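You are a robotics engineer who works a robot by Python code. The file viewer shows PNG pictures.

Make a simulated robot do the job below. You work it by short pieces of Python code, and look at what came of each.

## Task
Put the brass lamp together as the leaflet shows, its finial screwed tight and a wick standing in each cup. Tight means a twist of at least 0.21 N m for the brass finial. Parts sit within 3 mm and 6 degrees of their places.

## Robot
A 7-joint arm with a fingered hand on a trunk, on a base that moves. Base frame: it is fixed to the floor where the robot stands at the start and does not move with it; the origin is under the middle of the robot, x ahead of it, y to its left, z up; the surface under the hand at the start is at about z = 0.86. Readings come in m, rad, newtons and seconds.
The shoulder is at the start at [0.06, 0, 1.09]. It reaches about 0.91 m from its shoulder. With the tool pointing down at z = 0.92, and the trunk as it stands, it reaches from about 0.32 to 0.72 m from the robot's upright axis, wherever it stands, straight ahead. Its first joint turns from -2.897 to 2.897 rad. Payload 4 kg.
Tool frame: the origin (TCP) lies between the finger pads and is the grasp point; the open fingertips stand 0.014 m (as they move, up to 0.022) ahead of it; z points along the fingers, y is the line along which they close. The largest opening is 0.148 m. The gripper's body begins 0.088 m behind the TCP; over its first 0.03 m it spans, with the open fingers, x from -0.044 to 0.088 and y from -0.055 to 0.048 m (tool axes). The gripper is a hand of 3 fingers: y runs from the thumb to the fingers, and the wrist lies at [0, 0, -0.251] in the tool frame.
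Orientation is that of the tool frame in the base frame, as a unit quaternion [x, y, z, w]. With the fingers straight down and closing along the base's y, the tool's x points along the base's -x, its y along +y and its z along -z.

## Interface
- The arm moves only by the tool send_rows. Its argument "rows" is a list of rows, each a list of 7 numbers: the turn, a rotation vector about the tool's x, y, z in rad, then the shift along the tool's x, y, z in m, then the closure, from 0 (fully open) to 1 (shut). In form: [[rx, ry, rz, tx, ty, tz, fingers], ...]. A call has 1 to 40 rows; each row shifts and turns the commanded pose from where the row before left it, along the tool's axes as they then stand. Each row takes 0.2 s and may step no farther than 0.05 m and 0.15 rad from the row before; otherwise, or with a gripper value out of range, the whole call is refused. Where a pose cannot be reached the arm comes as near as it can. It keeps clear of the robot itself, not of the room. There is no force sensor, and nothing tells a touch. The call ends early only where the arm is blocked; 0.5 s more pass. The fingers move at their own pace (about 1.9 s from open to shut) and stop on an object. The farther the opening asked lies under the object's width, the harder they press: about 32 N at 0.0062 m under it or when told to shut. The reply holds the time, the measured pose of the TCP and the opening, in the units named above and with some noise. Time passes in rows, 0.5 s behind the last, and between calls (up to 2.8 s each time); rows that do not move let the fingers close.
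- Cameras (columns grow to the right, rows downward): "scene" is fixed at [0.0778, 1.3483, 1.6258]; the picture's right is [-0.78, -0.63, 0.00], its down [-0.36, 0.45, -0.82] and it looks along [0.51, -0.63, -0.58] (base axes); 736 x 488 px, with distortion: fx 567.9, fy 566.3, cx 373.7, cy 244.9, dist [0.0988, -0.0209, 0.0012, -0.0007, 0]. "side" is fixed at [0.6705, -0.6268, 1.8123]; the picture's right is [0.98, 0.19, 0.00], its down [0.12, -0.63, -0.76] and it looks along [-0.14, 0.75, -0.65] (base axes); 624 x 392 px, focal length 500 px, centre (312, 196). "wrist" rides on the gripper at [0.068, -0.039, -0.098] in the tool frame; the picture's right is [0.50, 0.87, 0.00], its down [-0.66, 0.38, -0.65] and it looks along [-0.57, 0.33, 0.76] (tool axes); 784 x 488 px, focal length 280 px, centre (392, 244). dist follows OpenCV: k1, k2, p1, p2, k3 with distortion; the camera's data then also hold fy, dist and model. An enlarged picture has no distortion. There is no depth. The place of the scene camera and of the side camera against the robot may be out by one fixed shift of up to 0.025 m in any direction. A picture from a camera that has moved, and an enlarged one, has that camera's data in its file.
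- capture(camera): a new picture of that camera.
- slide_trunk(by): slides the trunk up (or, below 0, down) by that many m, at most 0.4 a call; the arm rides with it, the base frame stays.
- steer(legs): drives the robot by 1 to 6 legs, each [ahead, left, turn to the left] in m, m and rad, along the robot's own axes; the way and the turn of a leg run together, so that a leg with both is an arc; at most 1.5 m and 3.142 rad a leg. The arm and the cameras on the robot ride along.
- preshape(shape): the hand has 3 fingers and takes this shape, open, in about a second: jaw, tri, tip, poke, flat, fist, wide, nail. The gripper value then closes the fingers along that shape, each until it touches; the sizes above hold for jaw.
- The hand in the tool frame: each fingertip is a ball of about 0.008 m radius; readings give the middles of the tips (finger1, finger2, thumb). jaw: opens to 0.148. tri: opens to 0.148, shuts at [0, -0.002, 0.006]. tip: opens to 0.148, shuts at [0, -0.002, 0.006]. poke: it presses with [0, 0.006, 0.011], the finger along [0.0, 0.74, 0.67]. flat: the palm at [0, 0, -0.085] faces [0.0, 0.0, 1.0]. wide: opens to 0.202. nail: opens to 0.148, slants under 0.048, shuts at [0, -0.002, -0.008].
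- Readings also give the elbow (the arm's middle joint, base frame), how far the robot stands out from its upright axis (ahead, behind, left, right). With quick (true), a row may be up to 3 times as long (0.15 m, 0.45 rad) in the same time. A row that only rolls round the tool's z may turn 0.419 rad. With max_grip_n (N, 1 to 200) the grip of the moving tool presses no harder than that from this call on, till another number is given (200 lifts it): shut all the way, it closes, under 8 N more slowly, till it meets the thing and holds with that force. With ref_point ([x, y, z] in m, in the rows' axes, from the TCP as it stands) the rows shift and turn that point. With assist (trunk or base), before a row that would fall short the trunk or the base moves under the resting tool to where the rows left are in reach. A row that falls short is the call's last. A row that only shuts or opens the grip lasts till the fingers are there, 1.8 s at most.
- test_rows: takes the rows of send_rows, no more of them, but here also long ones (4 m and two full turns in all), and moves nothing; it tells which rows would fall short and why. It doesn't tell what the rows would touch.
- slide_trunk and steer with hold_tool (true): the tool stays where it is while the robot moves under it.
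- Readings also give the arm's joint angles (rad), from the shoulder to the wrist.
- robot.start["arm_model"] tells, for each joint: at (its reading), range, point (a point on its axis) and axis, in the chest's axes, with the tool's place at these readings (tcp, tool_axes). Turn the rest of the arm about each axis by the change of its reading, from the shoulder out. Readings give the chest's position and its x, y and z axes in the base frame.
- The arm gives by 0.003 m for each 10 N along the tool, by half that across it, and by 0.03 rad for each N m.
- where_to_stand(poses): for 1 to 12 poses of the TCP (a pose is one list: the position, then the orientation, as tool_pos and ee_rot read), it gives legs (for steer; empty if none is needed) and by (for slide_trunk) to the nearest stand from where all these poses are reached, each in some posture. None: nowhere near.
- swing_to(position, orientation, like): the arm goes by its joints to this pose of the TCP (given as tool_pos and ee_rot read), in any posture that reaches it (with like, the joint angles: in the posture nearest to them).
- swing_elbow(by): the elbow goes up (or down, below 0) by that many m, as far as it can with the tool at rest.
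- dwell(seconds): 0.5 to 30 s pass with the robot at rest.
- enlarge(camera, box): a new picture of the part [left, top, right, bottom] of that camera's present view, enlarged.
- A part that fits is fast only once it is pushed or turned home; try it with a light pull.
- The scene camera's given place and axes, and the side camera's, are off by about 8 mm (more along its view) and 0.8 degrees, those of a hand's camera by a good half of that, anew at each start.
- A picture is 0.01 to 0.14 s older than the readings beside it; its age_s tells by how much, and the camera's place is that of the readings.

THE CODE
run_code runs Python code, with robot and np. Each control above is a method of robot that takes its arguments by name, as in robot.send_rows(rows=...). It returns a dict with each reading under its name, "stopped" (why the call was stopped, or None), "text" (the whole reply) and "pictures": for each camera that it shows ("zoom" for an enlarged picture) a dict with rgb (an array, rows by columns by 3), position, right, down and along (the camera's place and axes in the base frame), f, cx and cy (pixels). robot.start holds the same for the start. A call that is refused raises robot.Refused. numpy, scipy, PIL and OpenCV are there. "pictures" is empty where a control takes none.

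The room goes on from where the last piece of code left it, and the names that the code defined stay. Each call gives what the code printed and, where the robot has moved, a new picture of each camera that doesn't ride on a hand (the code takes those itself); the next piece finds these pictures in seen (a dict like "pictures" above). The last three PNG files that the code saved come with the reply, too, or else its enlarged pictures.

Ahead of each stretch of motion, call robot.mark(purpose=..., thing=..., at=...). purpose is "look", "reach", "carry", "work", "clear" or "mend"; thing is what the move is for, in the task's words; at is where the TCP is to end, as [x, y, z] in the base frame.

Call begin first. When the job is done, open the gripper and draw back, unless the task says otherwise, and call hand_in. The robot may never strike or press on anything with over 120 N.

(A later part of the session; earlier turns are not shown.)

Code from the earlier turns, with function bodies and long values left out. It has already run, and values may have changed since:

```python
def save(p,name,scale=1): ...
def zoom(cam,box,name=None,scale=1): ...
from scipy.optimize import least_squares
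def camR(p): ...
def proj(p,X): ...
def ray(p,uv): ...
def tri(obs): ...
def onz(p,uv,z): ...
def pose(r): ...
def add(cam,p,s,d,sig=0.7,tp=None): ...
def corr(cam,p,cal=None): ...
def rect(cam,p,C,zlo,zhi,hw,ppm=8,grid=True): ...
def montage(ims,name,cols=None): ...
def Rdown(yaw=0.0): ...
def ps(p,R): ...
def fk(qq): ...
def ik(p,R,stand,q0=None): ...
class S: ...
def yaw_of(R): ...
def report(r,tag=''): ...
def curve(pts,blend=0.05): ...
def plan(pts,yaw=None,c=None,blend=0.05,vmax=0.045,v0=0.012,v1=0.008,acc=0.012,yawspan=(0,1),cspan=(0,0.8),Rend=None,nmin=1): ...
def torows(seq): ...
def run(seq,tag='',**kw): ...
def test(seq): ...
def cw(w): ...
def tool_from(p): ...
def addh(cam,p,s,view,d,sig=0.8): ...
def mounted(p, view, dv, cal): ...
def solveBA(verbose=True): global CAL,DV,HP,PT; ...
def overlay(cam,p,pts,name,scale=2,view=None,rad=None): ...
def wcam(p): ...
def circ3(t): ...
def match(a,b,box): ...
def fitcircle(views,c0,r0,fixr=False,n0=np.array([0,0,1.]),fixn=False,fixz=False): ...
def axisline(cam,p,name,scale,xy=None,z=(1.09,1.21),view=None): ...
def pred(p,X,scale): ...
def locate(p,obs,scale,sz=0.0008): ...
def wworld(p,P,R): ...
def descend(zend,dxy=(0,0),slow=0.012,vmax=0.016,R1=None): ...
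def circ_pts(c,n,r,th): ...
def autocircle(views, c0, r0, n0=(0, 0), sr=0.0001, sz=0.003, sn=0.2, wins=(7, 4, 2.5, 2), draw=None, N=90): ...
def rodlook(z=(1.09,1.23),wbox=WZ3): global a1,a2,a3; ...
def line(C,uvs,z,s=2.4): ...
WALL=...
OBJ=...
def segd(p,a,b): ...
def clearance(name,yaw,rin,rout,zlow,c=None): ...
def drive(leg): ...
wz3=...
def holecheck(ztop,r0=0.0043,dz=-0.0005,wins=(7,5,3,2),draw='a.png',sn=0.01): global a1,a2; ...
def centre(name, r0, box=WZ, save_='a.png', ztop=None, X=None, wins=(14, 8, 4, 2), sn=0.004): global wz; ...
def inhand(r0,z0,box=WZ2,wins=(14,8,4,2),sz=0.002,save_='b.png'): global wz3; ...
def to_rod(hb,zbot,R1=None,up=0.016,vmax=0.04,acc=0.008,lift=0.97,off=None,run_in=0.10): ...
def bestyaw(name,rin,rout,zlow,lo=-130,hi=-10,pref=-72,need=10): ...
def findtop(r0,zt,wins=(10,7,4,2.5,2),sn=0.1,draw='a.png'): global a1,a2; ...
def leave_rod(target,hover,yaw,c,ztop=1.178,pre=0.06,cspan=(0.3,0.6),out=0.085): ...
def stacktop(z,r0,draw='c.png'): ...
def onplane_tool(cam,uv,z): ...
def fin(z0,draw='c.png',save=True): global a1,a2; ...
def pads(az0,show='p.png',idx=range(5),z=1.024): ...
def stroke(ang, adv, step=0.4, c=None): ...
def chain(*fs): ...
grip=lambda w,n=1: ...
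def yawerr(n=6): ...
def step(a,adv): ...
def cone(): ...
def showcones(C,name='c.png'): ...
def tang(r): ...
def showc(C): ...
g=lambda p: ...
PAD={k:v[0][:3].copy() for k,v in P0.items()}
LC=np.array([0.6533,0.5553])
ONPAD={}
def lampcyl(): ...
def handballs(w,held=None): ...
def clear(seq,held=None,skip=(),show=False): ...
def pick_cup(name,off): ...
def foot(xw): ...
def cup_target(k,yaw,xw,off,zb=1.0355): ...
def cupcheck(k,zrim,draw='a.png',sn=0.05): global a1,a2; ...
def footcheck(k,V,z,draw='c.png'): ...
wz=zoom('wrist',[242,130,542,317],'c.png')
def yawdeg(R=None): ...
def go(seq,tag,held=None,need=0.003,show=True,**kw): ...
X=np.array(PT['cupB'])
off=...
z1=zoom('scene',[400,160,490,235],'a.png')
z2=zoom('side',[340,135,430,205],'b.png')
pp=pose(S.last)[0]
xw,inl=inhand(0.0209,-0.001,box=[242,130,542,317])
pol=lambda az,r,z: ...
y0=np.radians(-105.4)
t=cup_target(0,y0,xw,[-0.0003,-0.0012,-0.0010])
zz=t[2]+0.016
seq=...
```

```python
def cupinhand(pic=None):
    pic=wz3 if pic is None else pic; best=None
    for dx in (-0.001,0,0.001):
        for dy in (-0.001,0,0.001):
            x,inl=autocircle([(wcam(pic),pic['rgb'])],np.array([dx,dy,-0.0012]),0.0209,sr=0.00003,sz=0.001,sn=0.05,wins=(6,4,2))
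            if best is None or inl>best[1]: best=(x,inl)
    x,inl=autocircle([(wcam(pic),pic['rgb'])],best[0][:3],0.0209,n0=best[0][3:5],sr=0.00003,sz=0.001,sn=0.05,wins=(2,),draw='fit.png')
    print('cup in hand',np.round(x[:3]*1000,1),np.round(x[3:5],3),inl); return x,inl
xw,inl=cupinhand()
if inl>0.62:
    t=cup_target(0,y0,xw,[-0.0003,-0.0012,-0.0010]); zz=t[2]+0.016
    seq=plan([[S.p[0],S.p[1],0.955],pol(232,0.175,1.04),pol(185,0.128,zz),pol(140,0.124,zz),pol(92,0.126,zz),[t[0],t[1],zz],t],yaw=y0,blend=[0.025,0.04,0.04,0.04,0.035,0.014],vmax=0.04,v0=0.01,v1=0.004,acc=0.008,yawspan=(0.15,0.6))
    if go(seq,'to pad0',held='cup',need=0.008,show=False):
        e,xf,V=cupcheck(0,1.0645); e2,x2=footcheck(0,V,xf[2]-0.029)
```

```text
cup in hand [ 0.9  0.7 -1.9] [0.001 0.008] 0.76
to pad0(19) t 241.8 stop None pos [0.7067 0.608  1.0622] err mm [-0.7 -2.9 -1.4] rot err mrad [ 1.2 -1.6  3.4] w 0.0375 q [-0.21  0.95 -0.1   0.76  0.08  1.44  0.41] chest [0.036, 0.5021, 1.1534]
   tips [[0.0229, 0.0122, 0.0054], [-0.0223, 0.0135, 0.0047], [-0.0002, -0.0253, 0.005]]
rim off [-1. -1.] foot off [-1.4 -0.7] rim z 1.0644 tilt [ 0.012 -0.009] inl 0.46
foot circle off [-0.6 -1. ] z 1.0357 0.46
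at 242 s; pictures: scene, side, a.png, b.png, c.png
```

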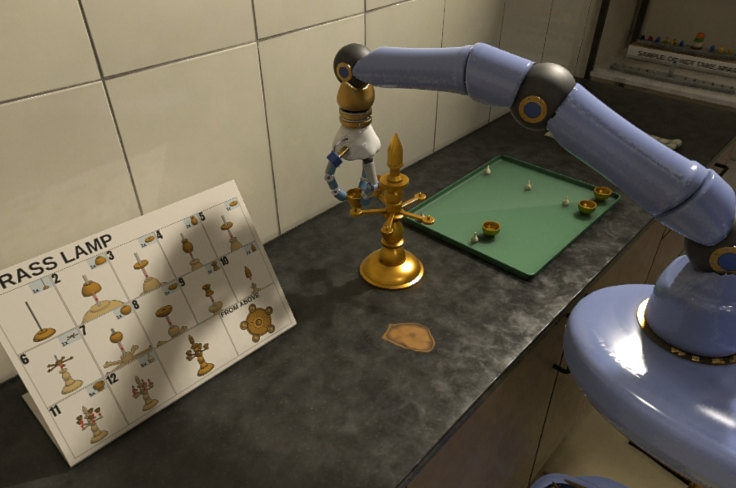

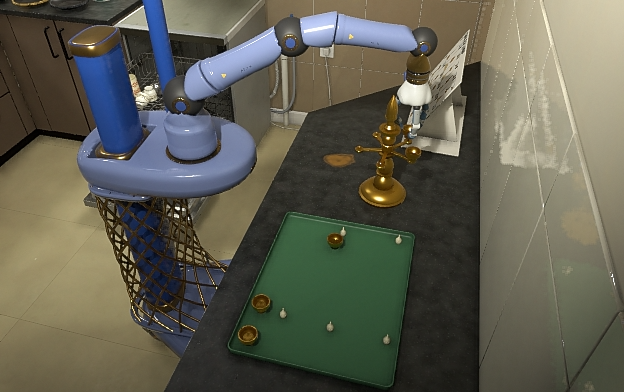

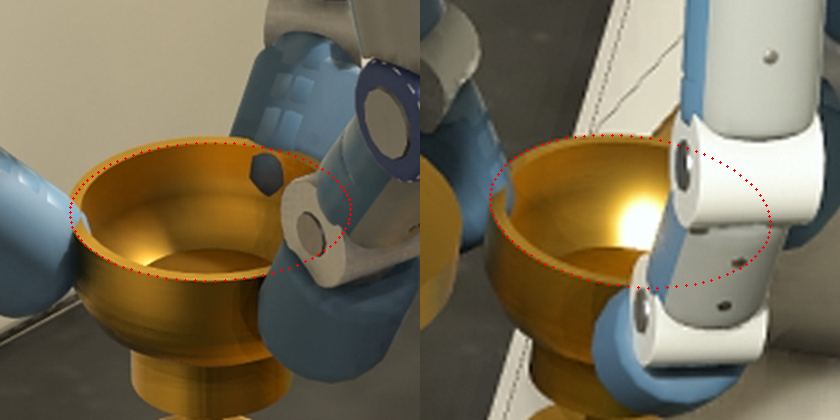

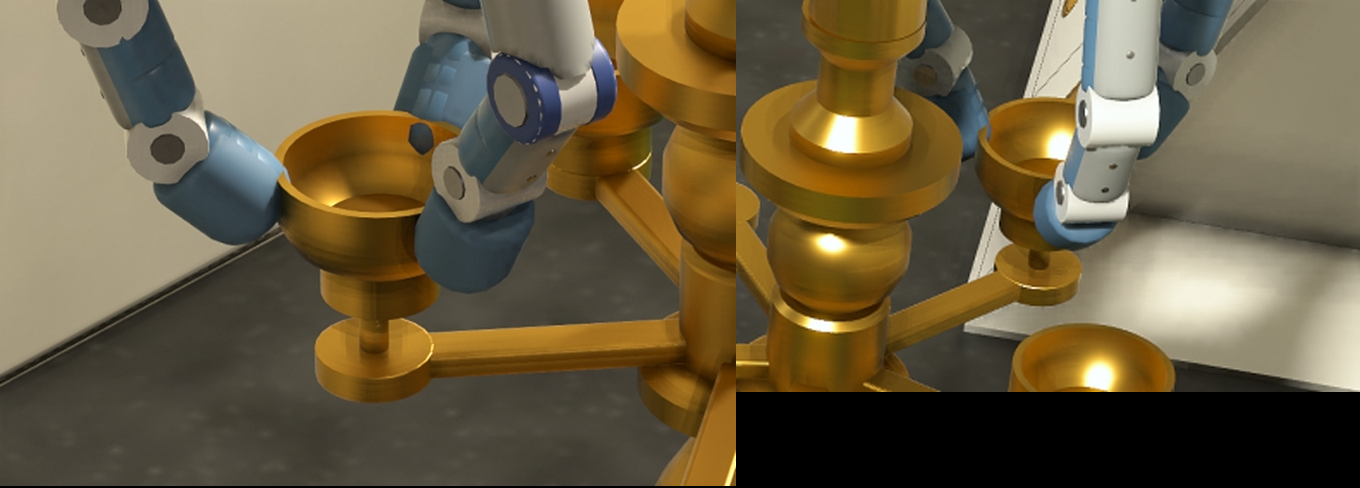

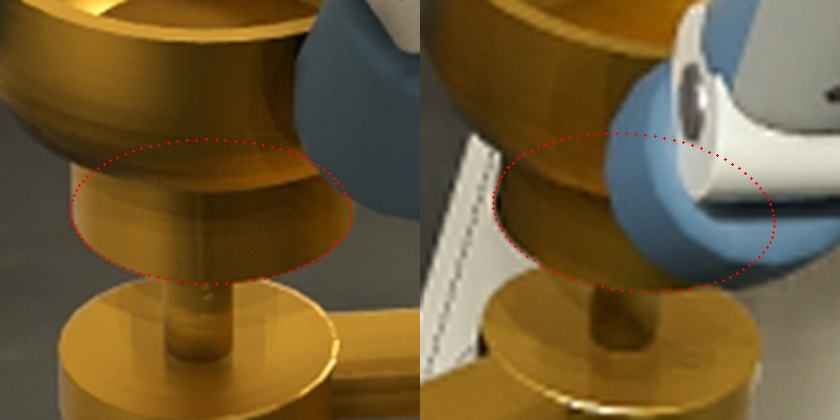

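```python
def seat(k,e2,x2,bias=(0.0003,0.0)):
    global e,xf,V
    run(descend(S.p[2]-(x2[2]-PAD[k][2])-0.0008,-np.array(e2)-bias,vmax=0.004),'down')
    e,xf,V=cupcheck(k,1.0518); e3,x3=footcheck(k,V,xf[2]-0.029)
    if abs(xf[2]-1.0517)<0.0012 and np.linalg.norm(e3)<0.0015:
        robot.mark(purpose='clear',thing='cup',at=[float(PAD[k][0]),float(PAD[k][1]),1.085])
        run(grip(0.054),'release'); e,xf,V=cupcheck(k,1.0518); ONPAD[k]=1.0517; return True
    print('NOT SEATED?'); return False
seat(0,np.array([-0.0007,-0.001]),x2)
```

```text
down(4) t 242.9 stop None pos [0.7082 0.6111 1.0486] err mm [ 0.4 -0.8 -1.1] rot err mrad [-0.4 -2.8  3.4] w 0.0367 q [-0.22  0.96 -0.1   0.78  0.08  1.4   0.41] chest [0.0359, 0.5021, 1.1534]
   tips [[0.0202, 0.0123, 0.0041], [-0.019, 0.0112, 0.0051], [0.0001, -0.0231, 0.0039]]
rim off [-0.8 -0.2] foot off [-1.8 -0.5] rim z 1.0515 tilt [0.035 0.011] inl 0.31
foot circle off [-0.1  0.7] z 1.0229 0.33
release(1) t 244.3 stop None pos [0.7082 0.611  1.0485] err mm [ 0.4 -0.9 -1.2] rot err mrad [-0.4 -2.8  3.4] w 0.0541 q [-0.22  0.96 -0.1   0.78  0.08  1.4   0.41] chest [0.0359, 0.5021, 1.1534]
   tips [[0.0307, 0.0171, 0.0059], [-0.0306, 0.0174, 0.0054], [-0.0007, -0.0342, 0.0054]]
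rim off [-0.   0.3] foot off [-0.   0.3] rim z 1.0516 tilt [ 0.001 -0.   ] inl 0.67
at 244 s; pictures: scene, side, c.png, a.png, b.png
```

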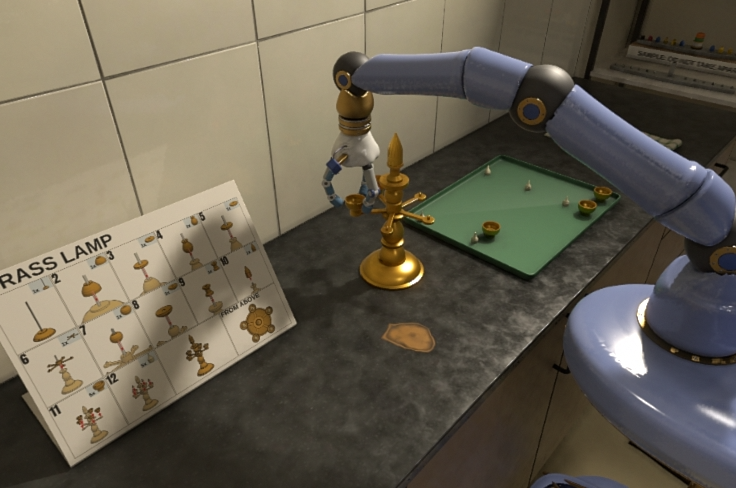

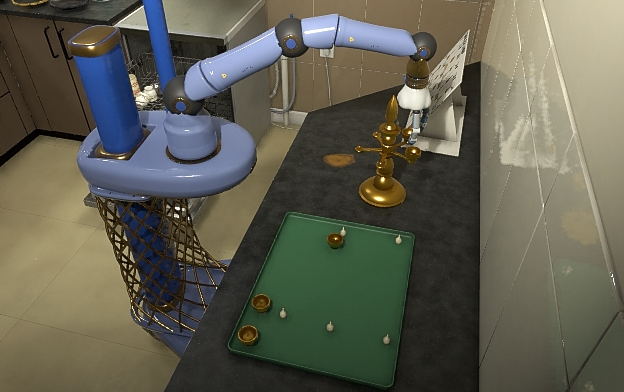

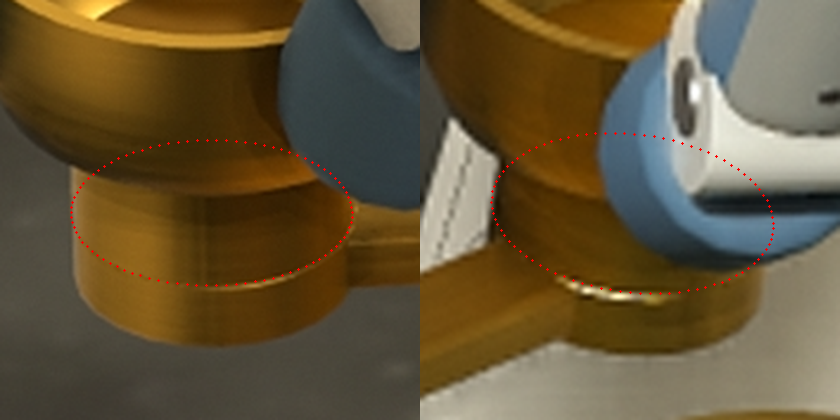

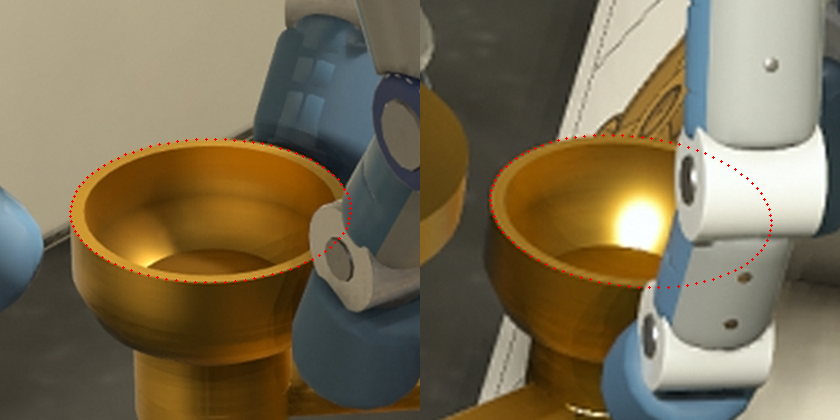

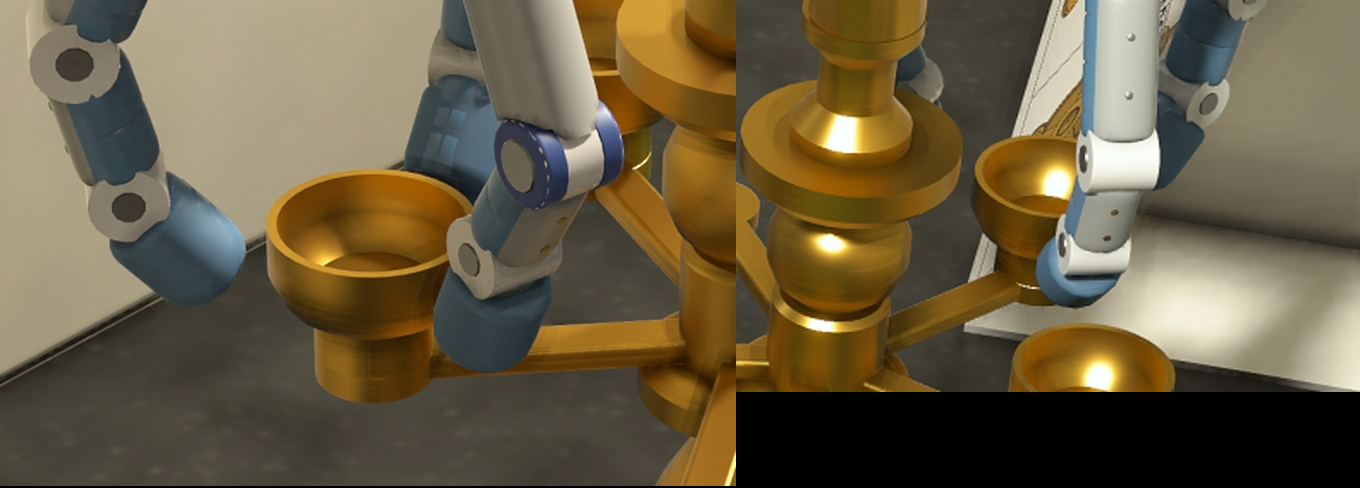

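```python
yc=bestyaw('cupC',0.03,0.052,0.885,lo=-60,hi=0,pref=-36,need=12)
X=np.array(PT['cupC']); t=X[:2]-[0.0,-0.0013]
seq=plan([[S.p[0],S.p[1],1.088],pol(88,0.135,1.088),pol(140,0.135,1.088),pol(195,0.145,1.08),[t[0],t[1],0.985],[t[0],t[1],0.922]],yaw=yc,c=cw(0.056),blend=[0.016,0.04,0.04,0.05,0.045],vmax=0.045,v0=0.010,v1=0.008,acc=0.010,yawspan=(0.35,0.9),cspan=(0.3,0.6))
robot.mark(purpose='reach',thing='cup',at=[float(X[0]),float(X[1]),0.895])
if go(seq,'to cupC',need=0.007): off,inl=centre('cupC',0.0209,ztop=0.8958,wins=(9,6,4,2))
```

```text
cupC yaw -36 [(15.6, 'wickB'), (34.5, 'wickB')]
0 [0.7078 0.6119 1.0645] yaw -105 w 54 clear 3 f2 vs (0.708,0.610,1.052)
1 [0.7042 0.6176 1.086 ] yaw -105 w 54 clear 9 f2 vs (0.708,0.610,1.052)
2 [0.6866 0.6452 1.088 ] yaw -105 w 54 clear 19 f2 vs (0.653,0.555,1.093)
3 [0.6595 0.6756 1.088 ] yaw -105 w 54 clear 22 f2 vs (0.653,0.555,1.093)
4 [0.6183 0.6725 1.088 ] yaw -105 w 54 clear 27 f2 vs (0.653,0.555,1.093)
5 [0.5792 0.6548 1.088 ] yaw -105 w 54 clear 29 f2 vs (0.653,0.555,1.093)
6 [0.5483 0.6258 1.0868] yaw -100 w 55 clear 38 f2 vs (0.653,0.555,1.093)
7 [0.5333 0.5858 1.0844] yaw -93 w 55 clear 46 f2 vs (0.576,0.543,1.031)
8 [0.5222 0.5446 1.0809] yaw -86 w 55 clear 45 f2 vs (0.576,0.543,1.031)
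9 [0.5182 0.503  1.0713] yaw -79 w 56 clear 46 f1 vs (0.576,0.543,1.023)
10 [0.5225 0.4634 1.0556] yaw -72 w 56 clear 44 f1 vs (0.576,0.543,1.023)
11 [0.5291 0.4247 1.0383] yaw -65 w 56 clear 49 f1 vs (0.576,0.543,1.023)
12 [0.5356 0.386  1.0209] yaw -58 w 56 clear 68 f1 vs (0.576,0.543,1.023)
13 [0.5422 0.3473 1.0035] yaw -51 w 56 clear 93 f1 vs (0.576,0.543,1.023)
14 [0.5473 0.3176 0.9804] yaw -44 w 56 clear 70 th vs (0.549,0.305,0.896)
15 [0.5491 0.307  0.9534] yaw -37 w 56 clear 45 th vs (0.549,0.305,0.896)
16 [0.5492 0.306  0.9332] yaw -36 w 56 clear 26 th vs (0.549,0.305,0.896)
17 [0.5492 0.306  0.922 ] yaw -36 w 56 clear 16 th vs (0.549,0.305,0.896)
to cupC(18) t 248.3 stop None pos [0.5504 0.3042 0.9196] err mm [ 1.2 -1.8 -2.4] rot err mrad [-2.5 -1.3 -1.9] w 0.0565 q [ 0.38  0.72 -0.03  1.68  0.03  0.74 -1.37] chest [0.0359, 0.502, 1.1533]
   tips [[0.0305, 0.0177, 0.0062], [-0.0314, 0.0168, 0.0053], [0.0001, -0.0351, 0.0051]]
part in tool [ 1.2  0.7 24.6] r 0.0209 inl 0.99 actual-cmd [ 0.5 -2.6 -1.6] readings-cmd [ 0.6 -2.4 -1.4]
at 248 s; pictures: scene, side, a.png, fit.png
```

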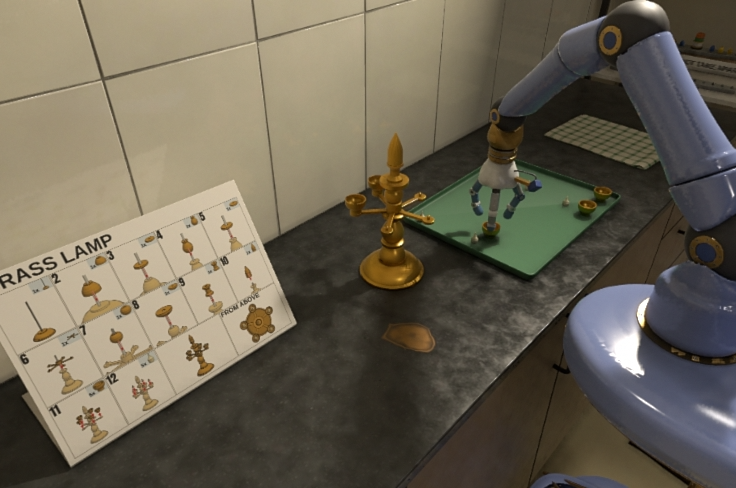

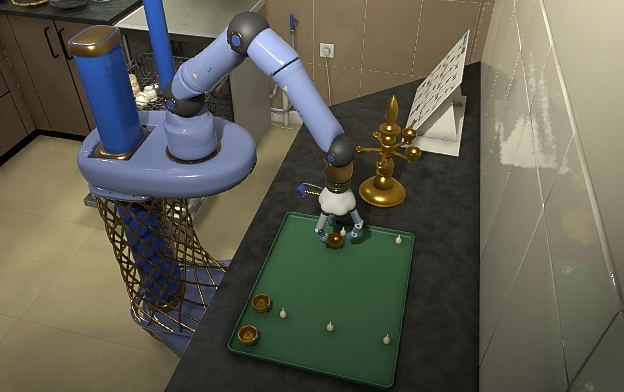

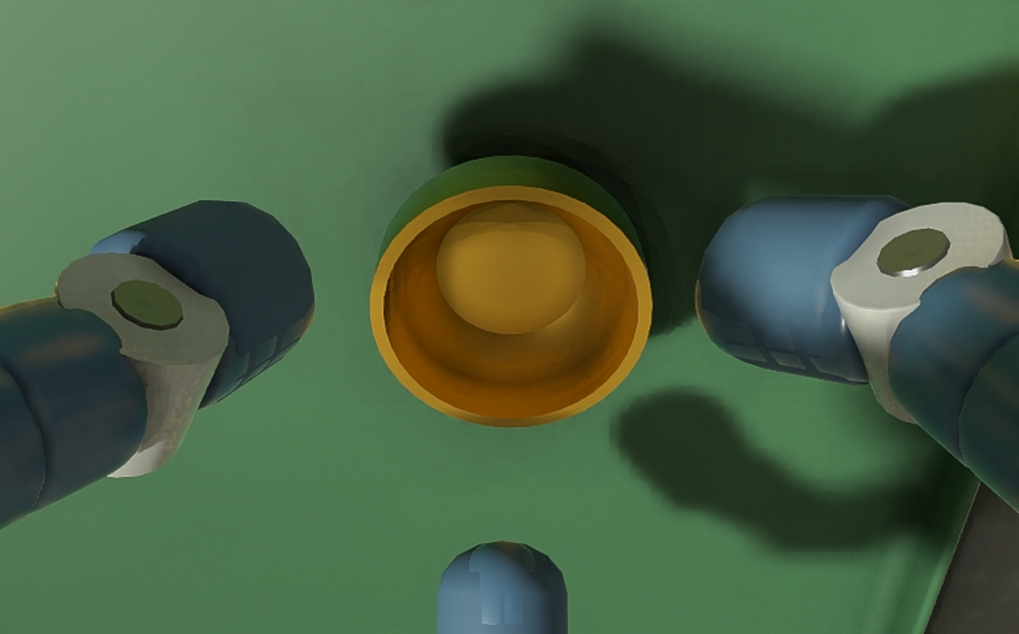

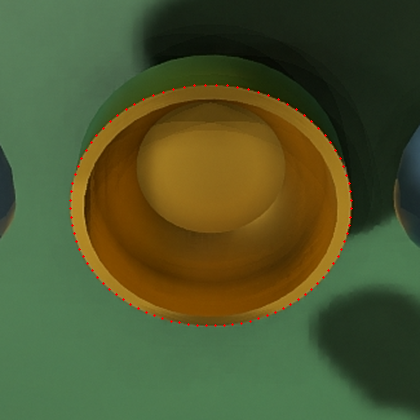

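```python
cam=wcam(wz); th=np.linspace(0,2*np.pi,360)
def fl(x):
    uv=proj(cam,circ_pts(np.array([0.0012,0.0007,0.0246+x[0]]),np.array([0,0,1.]),x[1],th))*1.3
    return [uv[:,0].max()-uv[:,0].min()-149,uv[:,1].max()-334.5]
s=least_squares(fl,[0.014,0.012],x_scale=1e-3); print('floor depth, radius',np.round(s.x*1000,2)); FLOOR=s.x[0]
pick_cup('cupC',off+[0.0003,0.0002,0])
robot.mark(purpose='carry',thing='cup',at=[float(PAD[1][0]),float(PAD[1][1]),1.051])
run(plan([[S.p[0],S.p[1],S.p[2]+0.022]],vmax=0.012,v0=0.005,v1=0.008,acc=0.006),'lift')
wz3=zoom('wrist',[242,130,542,317]); xw,inl=cupinhand()
y1=np.radians(-32.3); t=cup_target(1,y1,xw,[-0.0005,-0.0018,-0.0012]); zz=t[2]+0.016
if inl>0.6:
    seq=plan([[S.p[0],S.p[1],0.965],pol(205,0.15,1.06),pol(155,0.125,zz),[t[0],t[1],zz],t],yaw=y1,blend=[0.035,0.05,0.04,0.014],vmax=0.042,v0=0.01,v1=0.004,acc=0.008,yawspan=(0.15,0.6))
    if go(seq,'to pad1',held='cup',need=0.008):
        e,xf,V=cupcheck(1,1.0645); e2,x2=footcheck(1,V,xf[2]-0.029)
```

```text
floor depth, radius [13.83 11.88]
down(3) t 249.3 stop None pos [0.5494 0.3051 0.8963] err mm [ 1.  -2.  -0.1] rot err mrad [-2.5 -1.3 -4.4] w 0.0565 q [ 0.38  0.76 -0.03  1.69  0.03  0.69 -1.37] chest [0.0359, 0.502, 1.1533]
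   tips [[0.0305, 0.0177, 0.0062], [-0.0314, 0.0168, 0.0053], [0.0001, -0.0351, 0.0051]]
close(2) t 250.8 stop None pos [0.5493 0.3051 0.896 ] err mm [ 0.9 -2.  -0.4] rot err mrad [-2.5 -1.3 -4.4] w 0.0413 q [ 0.38  0.76 -0.03  1.69  0.03  0.69 -1.37] chest [0.0359, 0.502, 1.1532]
   tips [[0.0216, 0.0133, 0.0051], [-0.0218, 0.012, 0.0048], [-0.0001, -0.027, 0.0053]]
lift(3) t 251.8 stop None pos [0.5484 0.3061 0.917 ] err mm [ 0.  -1.  -1.4] rot err mrad [-2.5 -1.3 -4.4] w 0.0415 q [ 0.38  0.72 -0.03  1.69  0.02  0.73 -1.36] chest [0.0358, 0.502, 1.1532]
   tips [[0.0216, 0.0133, 0.0051], [-0.0218, 0.012, 0.0048], [-0.0001, -0.027, 0.0053]]
cup in hand [ 0.3 -0.6 -0.5] [-0.002 -0.   ] 0.73
0 [0.5484 0.3072 0.9323] yaw -36 w 33 clear 25 f1 vs (0.565,0.352,0.895)
1 [0.5477 0.3113 0.9531] yaw -36 w 33 clear 32 cup vs (0.565,0.352,0.895)
2 [0.5447 0.3289 0.9753] yaw -36 w 33 clear 43 cup vs (0.565,0.352,0.895)
3 [0.5394 0.3604 0.9924] yaw -35 w 33 clear 59 cup vs (0.565,0.352,0.895)
4 [0.5334 0.3962 1.0108] yaw -34 w 33 clear 78 cup vs (0.565,0.352,0.895)
5 [0.5274 0.4319 1.0292] yaw -34 w 33 clear 63 f2 vs (0.641,0.478,1.023)
6 [0.5223 0.4681 1.0469] yaw -33 w 33 clear 60 f2 vs (0.576,0.543,1.023)
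7 [0.5222 0.5063 1.0608] yaw -33 w 33 clear 38 f2 vs (0.576,0.543,1.023)
8 [0.5278 0.5455 1.0698] yaw -32 w 33 clear 28 f2 vs (0.576,0.543,1.031)
9 [0.537  0.5844 1.0768] yaw -32 w 33 clear 26 f2 vs (0.653,0.555,1.093)
10 [0.561  0.6105 1.0807] yaw -32 w 33 clear 26 f2 vs (0.653,0.555,1.093)
11 [0.5884 0.6194 1.0812] yaw -32 w 33 clear 23 f2 vs (0.653,0.555,1.093)
12 [0.6092 0.6243 1.0808] yaw -32 w 33 clear 17 body vs (0.653,0.555,1.160)
13 [0.6182 0.6264 1.0716] yaw -32 w 33 clear 12 body vs (0.653,0.555,1.160)
14 [0.6186 0.6265 1.0652] yaw -32 w 33 clear 7 cup vs (0.618,0.624,1.031)
to pad1(15) t 255.3 stop None pos [0.6182 0.6246 1.0646] err mm [-0.4 -1.9 -0.6] rot err mrad [-1.1 -3.8  0.6] w 0.0415 q [-0.16  0.62  0.12  1.35 -0.08  1.17 -0.73] chest [0.0359, 0.5022, 1.1532]
   tips [[0.0216, 0.0133, 0.0051], [-0.021, 0.0131, 0.0057], [-0.0001, -0.027, 0.0053]]
rim off [ 0.3 -0.3] foot off [ 0.4 -0.4] rim z 1.0655 tilt [-0.006  0.002] inl 0.46
foot circle off [ 0.3 -0.3] z 1.0365 0.44
at 255 s; pictures: scene, side, a.png, b.png, c.png
```

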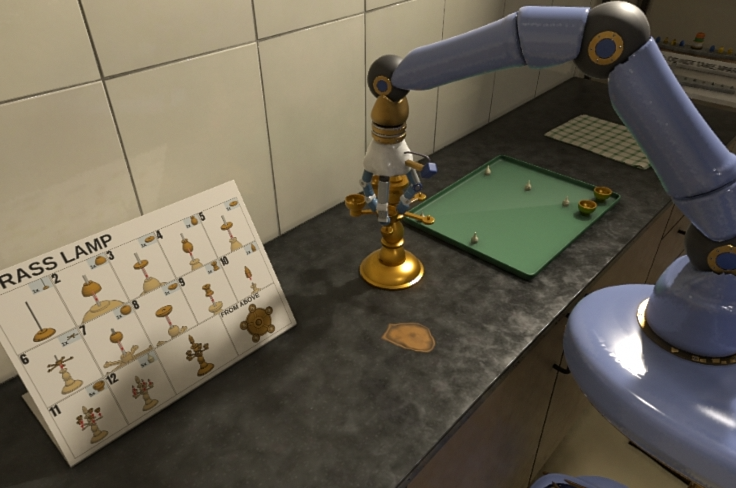

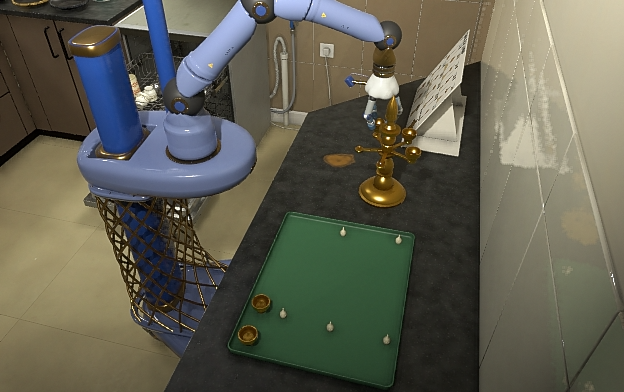

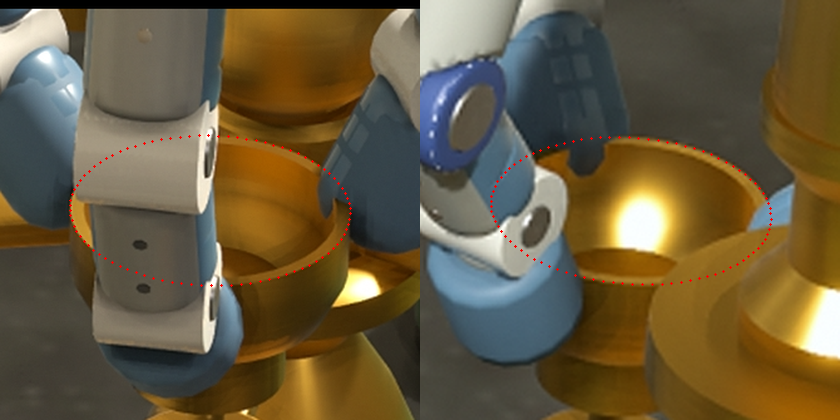

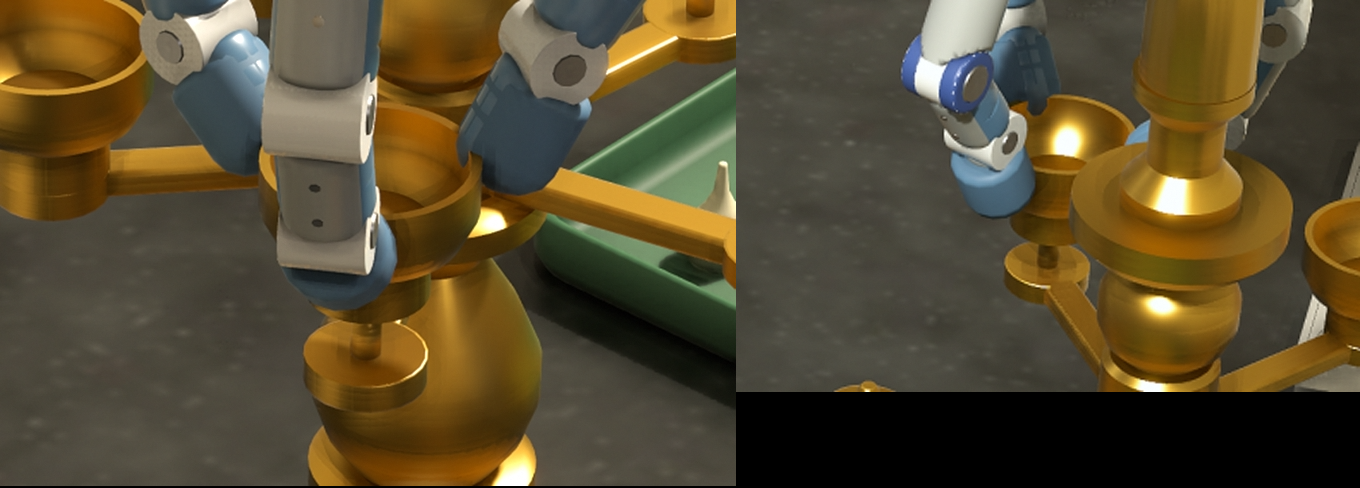

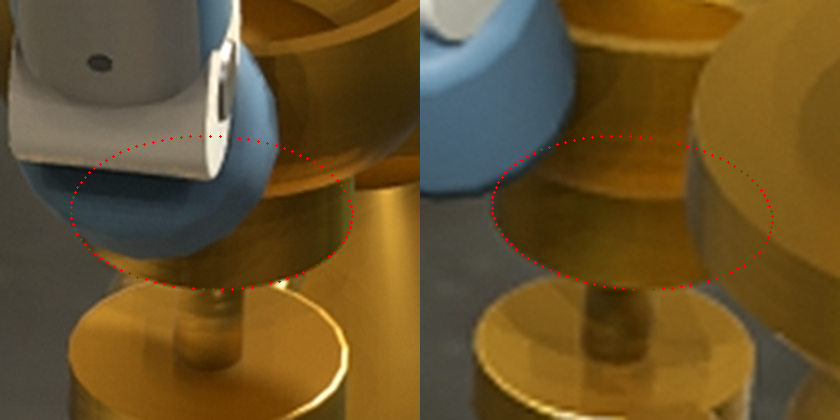

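```python
seat(1,e2,x2)
def trayclear(name,yaw,w,ztcp,poly=None):
    # 3D clearance of the fingers to tray walls and other loose parts
    X=np.array(PT[name]); B,nm=handballs(w); R=Rdown(yaw); Q=np.array([X[0],X[1],ztcp])+B[:,:3]@R.T; out=[]
    for k,(a,b) in WALL.items():
        n=np.array([a[1]-b[1],b[0]-a[0]]); n/=np.linalg.norm(n); dr=np.maximum(np.abs((Q[:,:2]-a)@n)-0.002,0); out.append(((np.hypot(dr,np.maximum(Q[:,2]-0.881,0))-B[:,3]).min(),k))
    for k,(r_,zt) in OBJ.items():
        if k==name: continue
        for rr,z1 in ([(0.008,0.880),(0.005,0.885),(0.002,0.895)] if k.startswith('wick') else [(r_,zt)]):
            dr=np.maximum(np.linalg.norm(Q[:,:2]-PT[k][:2],axis=1)-rr,0); out.append(((np.hypot(dr,np.maximum(Q[:,2]-z1,0))-B[:,3]).min(),k))
    d={}
    for a,k in sorted(out): d.setdefault(k,round(float(a)*1000,1))
    return list(d.items())[:2]
for y in range(-70,1,6): print(y,trayclear('cupD',np.radians(y),0.054,0.8955),trayclear('cupE',np.radians(y),0.054,0.8955))
```

```text
down(4) t 256.5 stop None pos [0.6178 0.6257 1.0511] err mm [-0.2 -1.   0.7] rot err mrad [-1.1 -3.8  0.6] w 0.0392 q [-0.16  0.63  0.12  1.38 -0.08  1.13 -0.72] chest [0.0356, 0.5021, 1.1533]
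   tips [[0.0204, 0.0125, 0.0036], [-0.0199, 0.0122, 0.0034], [-0.0012, -0.0251, 0.0053]]
rim off [-0.7 -0.7] foot off [-0.3 -0.3] rim z 1.0517 tilt [-0.012 -0.014] inl 0.41
foot circle off [-0.2 -0.5] z 1.0228 0.31
release(1) t 257.6 stop None pos [0.6177 0.6255 1.0493] err mm [-0.3 -1.2 -1.1] rot err mrad [-1.1 -3.8  0.6] w 0.0522 q [-0.16  0.63  0.12  1.38 -0.08  1.13 -0.72] chest [0.0359, 0.5021, 1.1532]
   tips [[0.0286, 0.0171, 0.0061], [-0.0289, 0.0173, 0.0062], [0.0005, -0.0344, 0.0056]]
rim off [-0.4 -0.3] foot off [-0.3 -0.3] rim z 1.0515 tilt [-0.001  0.001] inl 0.52
-70 [('front', -0.0), ('wickE', 15.1)] [('front', 0.1), ('near', 8.0)]
-64 [('front', 0.0), ('wickE', 10.7)] [('front', 0.4), ('cupD', 9.6)]
-58 [('front', 0.3), ('wickE', 6.5)] [('front', 1.2), ('near', 8.8)]
-52 [('front', 1.1), ('wickE', 2.9)] [('front', 2.4), ('near', 6.4)]
-46 [('wickE', 0.1), ('front', 2.5)] [('front', 4.1), ('near', 4.4)]
-40 [('wickE', -1.1), ('front', 4.4)] [('near', 2.8), ('front', 6.3)]
-34 [('wickE', -0.5), ('front', 6.7)] [('near', 1.6), ('front', 8.7)]
-28 [('wickE', 1.8), ('front', 4.3)] [('near', 0.8), ('front', 6.1)]
-22 [('front', 2.4), ('wickE', 5.1)] [('near', 0.4), ('front', 4.0)]
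-16 [('front', 1.1), ('wickE', 9.1)] [('near', 0.1), ('front', 2.3)]
-10 [('front', 0.3), ('cupE', 10.4)] [('near', 0.1), ('front', 1.1)]
-4 [('front', 0.0), ('cupE', 9.6)] [('near', 0.0), ('front', 0.4)]
at 258 s; pictures: scene, side, c.png, a.png, b.png
```

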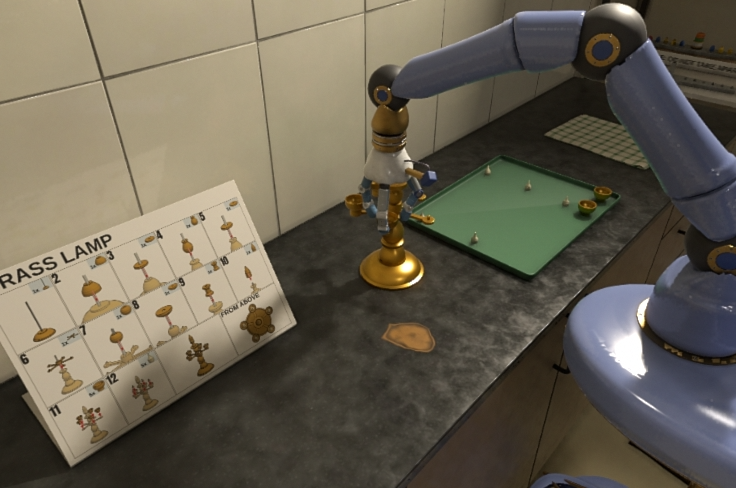

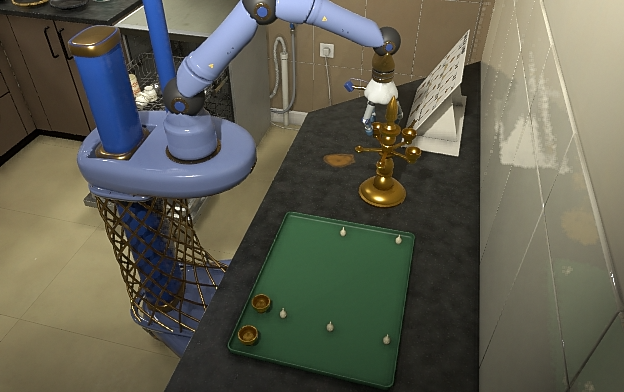

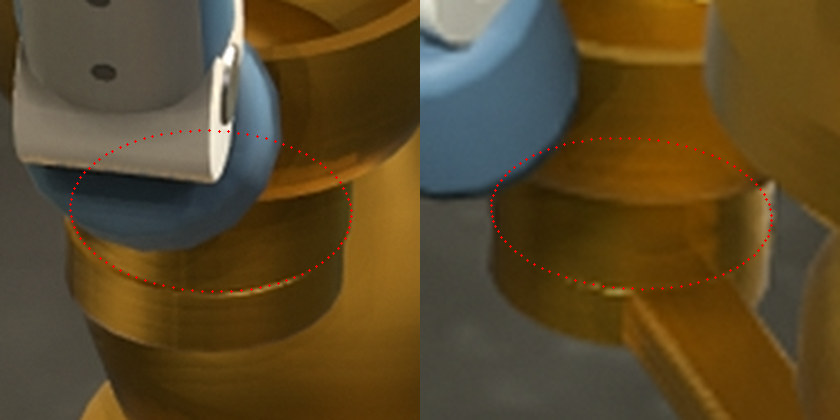

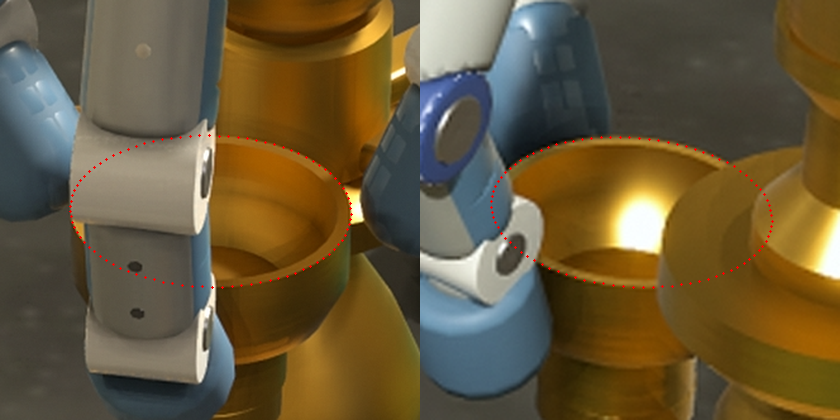

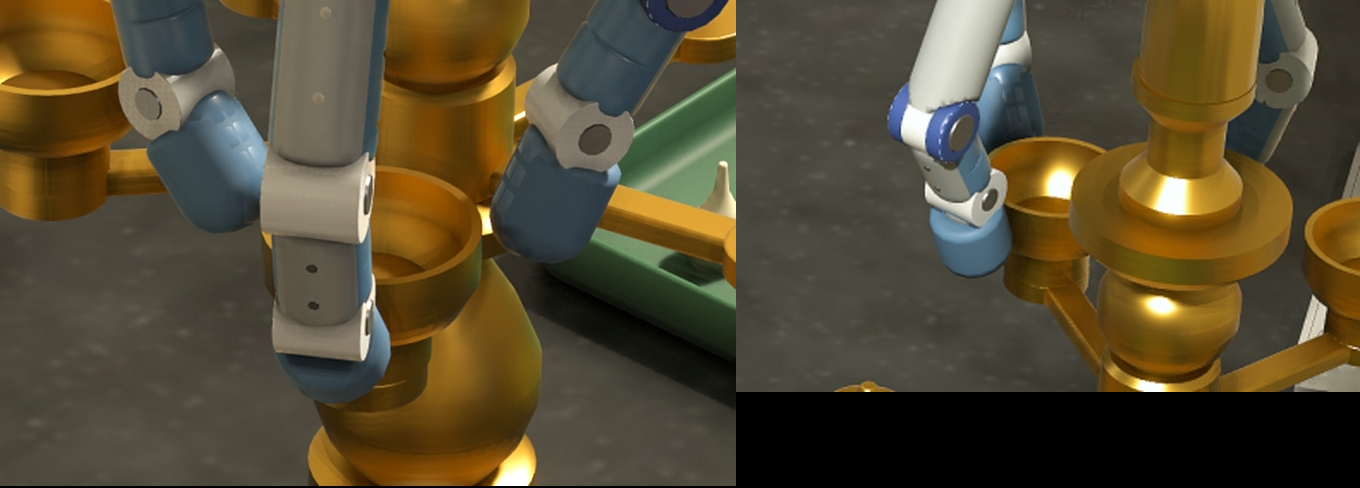

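```python
X=np.array(PT['cupE']); t=X[:2]-[0.0003,-0.002]
seq=plan([[S.p[0],S.p[1],1.088],pol(160,0.15,1.088),[t[0],t[1],0.975],[t[0],t[1],0.922]],yaw=np.radians(-46),c=cw(0.054),blend=[0.016,0.05,0.04],vmax=0.048,v0=0.010,v1=0.008,acc=0.010,yawspan=(0.35,0.9),cspan=(0.3,0.6))
robot.mark(purpose='reach',thing='cup',at=[float(X[0]),float(X[1]),0.895])
if go(seq,'to cupE',need=0.007): off,inl=centre('cupE',0.0209,ztop=0.8958,wins=(12,7,4,2))
```

```text
0 [0.618  0.6267 1.0655] yaw -32 w 54 clear 2 th vs (0.618,0.624,1.052)
1 [0.6102 0.6252 1.0866] yaw -32 w 54 clear 10 f2 vs (0.618,0.624,1.052)
2 [0.5775 0.619  1.088 ] yaw -32 w 54 clear 21 f2 vs (0.618,0.624,1.052)
3 [0.5369 0.6074 1.0873] yaw -32 w 54 clear 22 f2 vs (0.618,0.624,1.052)
4 [0.5082 0.5733 1.0819] yaw -32 w 54 clear 39 f2 vs (0.653,0.555,1.093)
5 [0.4995 0.529  1.074 ] yaw -32 w 54 clear 45 f2 vs (0.576,0.543,1.031)
6 [0.4921 0.4844 1.0659] yaw -32 w 54 clear 51 f2 vs (0.576,0.543,1.023)
7 [0.4847 0.4398 1.0578] yaw -33 w 54 clear 75 f2 vs (0.576,0.543,1.023)
8 [0.4773 0.3951 1.0497] yaw -34 w 54 clear 107 f2 vs (0.641,0.478,1.023)
9 [0.4699 0.3505 1.0416] yaw -35 w 54 clear 134 f2 vs (0.641,0.478,1.023)
10 [0.4625 0.3059 1.0336] yaw -37 w 54 clear 141 f2 vs (0.565,0.352,0.895)
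11 [0.4551 0.2613 1.0255] yaw -38 w 54 clear 148 f2 vs (0.565,0.352,0.895)
12 [0.4477 0.2167 1.0174] yaw -39 w 54 clear 144 th vs (0.413,0.069,0.896)
13 [0.4403 0.172  1.0093] yaw -40 w 54 clear 112 th vs (0.413,0.069,0.896)
14 [0.4329 0.1274 1.0013] yaw -41 w 54 clear 91 th vs (0.413,0.069,0.896)
15 [0.4255 0.0828 0.9932] yaw -43 w 54 clear 83 th vs (0.413,0.069,0.896)
16 [0.4182 0.0386 0.9852] yaw -44 w 54 clear 75 f1 vs (0.413,0.069,0.896)
17 [0.4121 0.0022 0.9753] yaw -45 w 54 clear 65 th vs (0.409,-0.020,0.896)
18 [ 0.4093 -0.0152  0.9529] yaw -46 w 54 clear 44 th vs (0.409,-0.020,0.896)
19 [ 0.4089 -0.0177  0.933 ] yaw -46 w 54 clear 25 th vs (0.409,-0.020,0.896)
20 [ 0.4089 -0.0177  0.922 ] yaw -46 w 54 clear 15 th vs (0.409,-0.020,0.896)
to cupE(21) t 262.3 stop None pos [ 0.4099 -0.0202  0.9208] err mm [ 1.  -2.5 -1.2] rot err mrad [ 5.2  2.1 -2.7] w 0.053 q [ 0.96  1.04 -0.16  1.03  0.16  1.08 -1.88] chest [0.0357, 0.502, 1.1531]
   tips [[0.0296, 0.0174, 0.0062], [-0.0305, 0.017, 0.0055], [0.0004, -0.0351, 0.0064]]
part in tool [ 0.4  1.3 23.7] r 0.0209 inl 0.98 actual-cmd [-0.3 -3.2 -2.5] readings-cmd [-0.  -2.9 -1.1]
at 262 s; pictures: scene, side, a.png, fit.png
```

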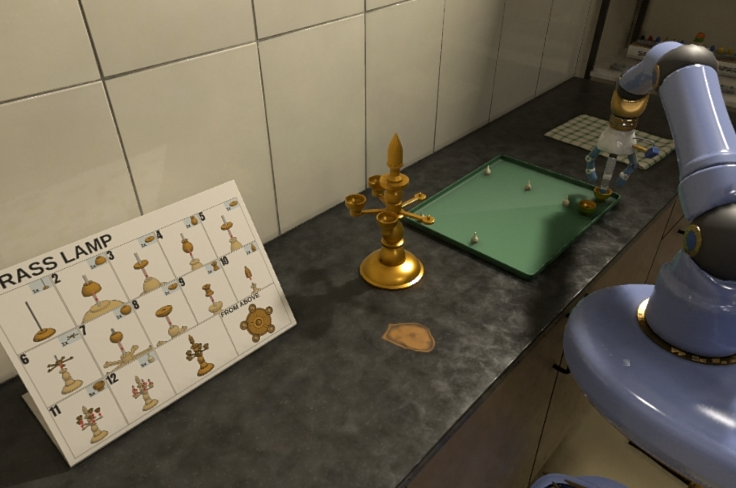

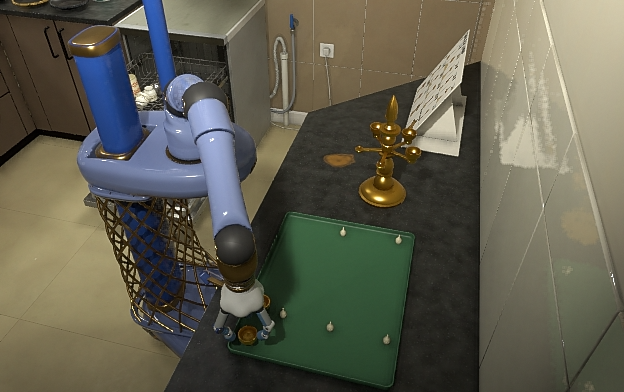

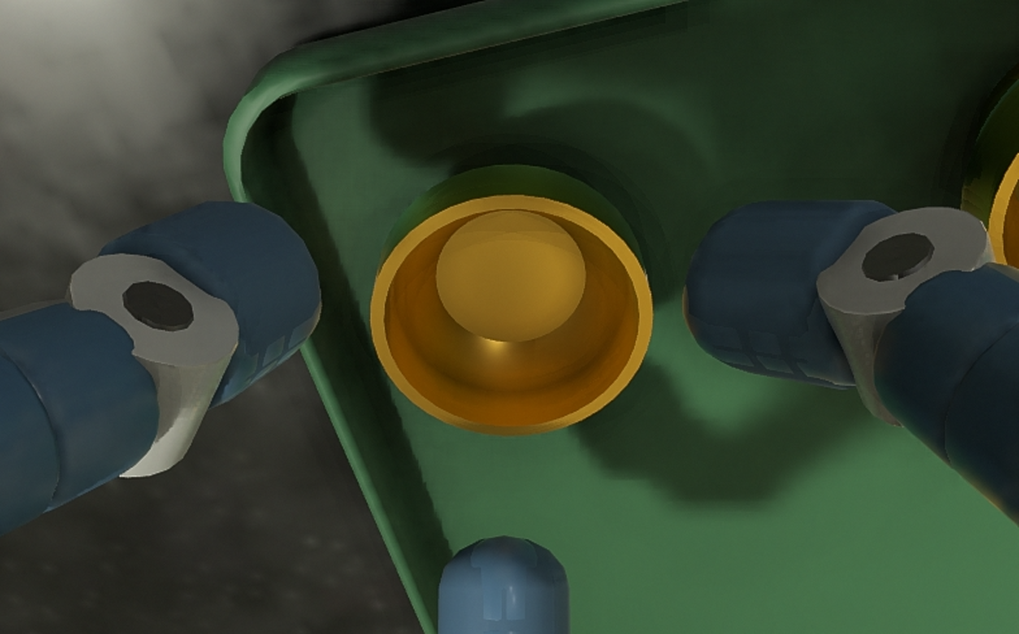

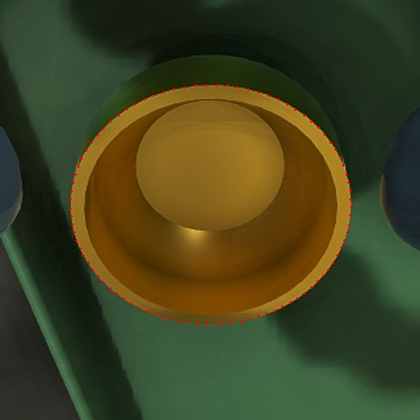

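```python
pick_cup('cupE',off+[0.0003,-0.0002,0])
robot.mark(purpose='carry',thing='cup',at=[float(PAD[2][0]),float(PAD[2][1]),1.051])
run(plan([[S.p[0],S.p[1],S.p[2]+0.022]],vmax=0.012,v0=0.005,v1=0.008,acc=0.006),'lift')
wz3=zoom('wrist',[242,130,542,317]); xw,inl=cupinhand()
y2=np.radians(-80); t=cup_target(2,y2,xw,[-0.0005,-0.0012,-0.0010]); zz=t[2]+0.016
if inl>0.6:
    seq=plan([[S.p[0],S.p[1],0.97],[t[0]-0.065,t[1]-0.10,zz],[t[0],t[1],zz],t],yaw=y2,blend=[0.035,0.05,0.014],vmax=0.046,v0=0.01,v1=0.004,acc=0.008,yawspan=(0.15,0.7))
    if go(seq,'to pad2',held='cup',need=0.008):
        e,xf,V=cupcheck(2,1.0645); e2,x2=footcheck(2,V,xf[2]-0.029)
```

```text
down(3) t 263.2 stop None pos [ 0.4103 -0.0179  0.8957] err mm [ 1.1 -1.6 -1.6] rot err mrad [ 4.5  0.3 -2.7] w 0.053 q [ 0.95  1.07 -0.15  1.05  0.16  1.03 -1.87] chest [0.0358, 0.5019, 1.1531]
   tips [[0.0296, 0.0174, 0.0062], [-0.0305, 0.017, 0.0055], [0.0004, -0.0351, 0.0064]]
close(2) t 264.6 stop None pos [ 0.4103 -0.0179  0.8957] err mm [ 1.1 -1.6 -1.6] rot err mrad [ 4.5  0.3 -2.7] w 0.0391 q [ 0.95  1.07 -0.15  1.05  0.16  1.03 -1.87] chest [0.0358, 0.5019, 1.1531]
   tips [[0.0221, 0.0127, 0.0043], [-0.0225, 0.0144, 0.0048], [-0.0001, -0.024, 0.0055]]
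lift(3) t 265.7 stop None pos [ 0.4096 -0.0169  0.9182] err mm [ 0.4 -0.6 -1.1] rot err mrad [ 4.5  0.3 -2.7] w 0.0391 q [ 0.95  1.03 -0.15  1.05  0.15  1.07 -1.87] chest [0.0359, 0.5019, 1.1531]
   tips [[0.0221, 0.0127, 0.0043], [-0.0225, 0.0144, 0.0048], [-0.0001, -0.024, 0.0055]]
cup in hand [-0.8  1.  -1.5] [-0.005 -0.009] 0.77
0 [ 0.4092 -0.0163  0.9335] yaw -46 w 33 clear 33 f1 vs (0.413,0.069,0.896)
1 [ 0.41   -0.0128  0.9548] yaw -46 w 33 clear 45 f1 vs (0.413,0.069,0.896)
2 [0.4144 0.0073 0.9748] yaw -46 w 33 clear 57 f1 vs (0.413,0.069,0.896)
3 [0.4221 0.0422 0.984 ] yaw -50 w 33 clear 57 cup vs (0.413,0.069,0.896)
4 [0.4313 0.0839 0.9939] yaw -53 w 33 clear 63 cup vs (0.413,0.069,0.896)
5 [0.4407 0.1265 1.0041] yaw -56 w 33 clear 74 cup vs (0.413,0.069,0.896)
6 [0.4501 0.1691 1.0142] yaw -60 w 33 clear 96 cup vs (0.413,0.069,0.896)
7 [0.4595 0.2118 1.0244] yaw -63 w 33 clear 130 cup vs (0.413,0.069,0.896)
8 [0.4689 0.2544 1.0346] yaw -66 w 33 clear 163 cup vs (0.565,0.352,0.895)
9 [0.4783 0.2971 1.0448] yaw -69 w 33 clear 148 cup vs (0.565,0.352,0.895)
10 [0.4878 0.3397 1.055 ] yaw -73 w 33 clear 145 cup vs (0.565,0.352,0.895)
11 [0.4972 0.3824 1.0651] yaw -76 w 33 clear 123 f1 vs (0.576,0.543,1.023)
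12 [0.5081 0.4248 1.0744] yaw -79 w 33 clear 92 f1 vs (0.576,0.543,1.023)
13 [0.5251 0.4643 1.0792] yaw -80 w 33 clear 64 f1 vs (0.576,0.543,1.031)
14 [0.5439 0.4954 1.08  ] yaw -80 w 33 clear 42 f1 vs (0.576,0.543,1.031)
15 [0.5596 0.5195 1.08  ] yaw -80 w 33 clear 26 cup vs (0.576,0.543,1.031)
16 [0.5711 0.5371 1.0794] yaw -80 w 33 clear 19 body vs (0.653,0.555,1.160)
17 [0.5757 0.5443 1.07  ] yaw -80 w 33 clear 10 body vs (0.653,0.555,1.160)
18 [0.5759 0.5445 1.064 ] yaw -80 w 33 clear 6 cup vs (0.576,0.543,1.031)
to pad2(19) t 269.9 stop None pos [0.5752 0.5438 1.0642] err mm [-0.7 -0.7  0.2] rot err mrad [ 4.4 -1.   4. ] w 0.0391 q [-0.21  0.46 -0.16  1.62  0.09  1.06 -0.16] chest [0.0345, 0.5022, 1.1524]
   tips [[0.0221, 0.012, 0.0051], [-0.0233, 0.0126, 0.005], [-0.0001, -0.024, 0.0055]]
rim off [-0.3 -1.5] foot off [-0.3 -1.5] rim z 1.0651 tilt [-0.001 -0.001] inl 0.68
foot circle off [-0.3 -1.6] z 1.0361 0.45
at 270 s; pictures: scene, side, a.png, b.png, c.png
```

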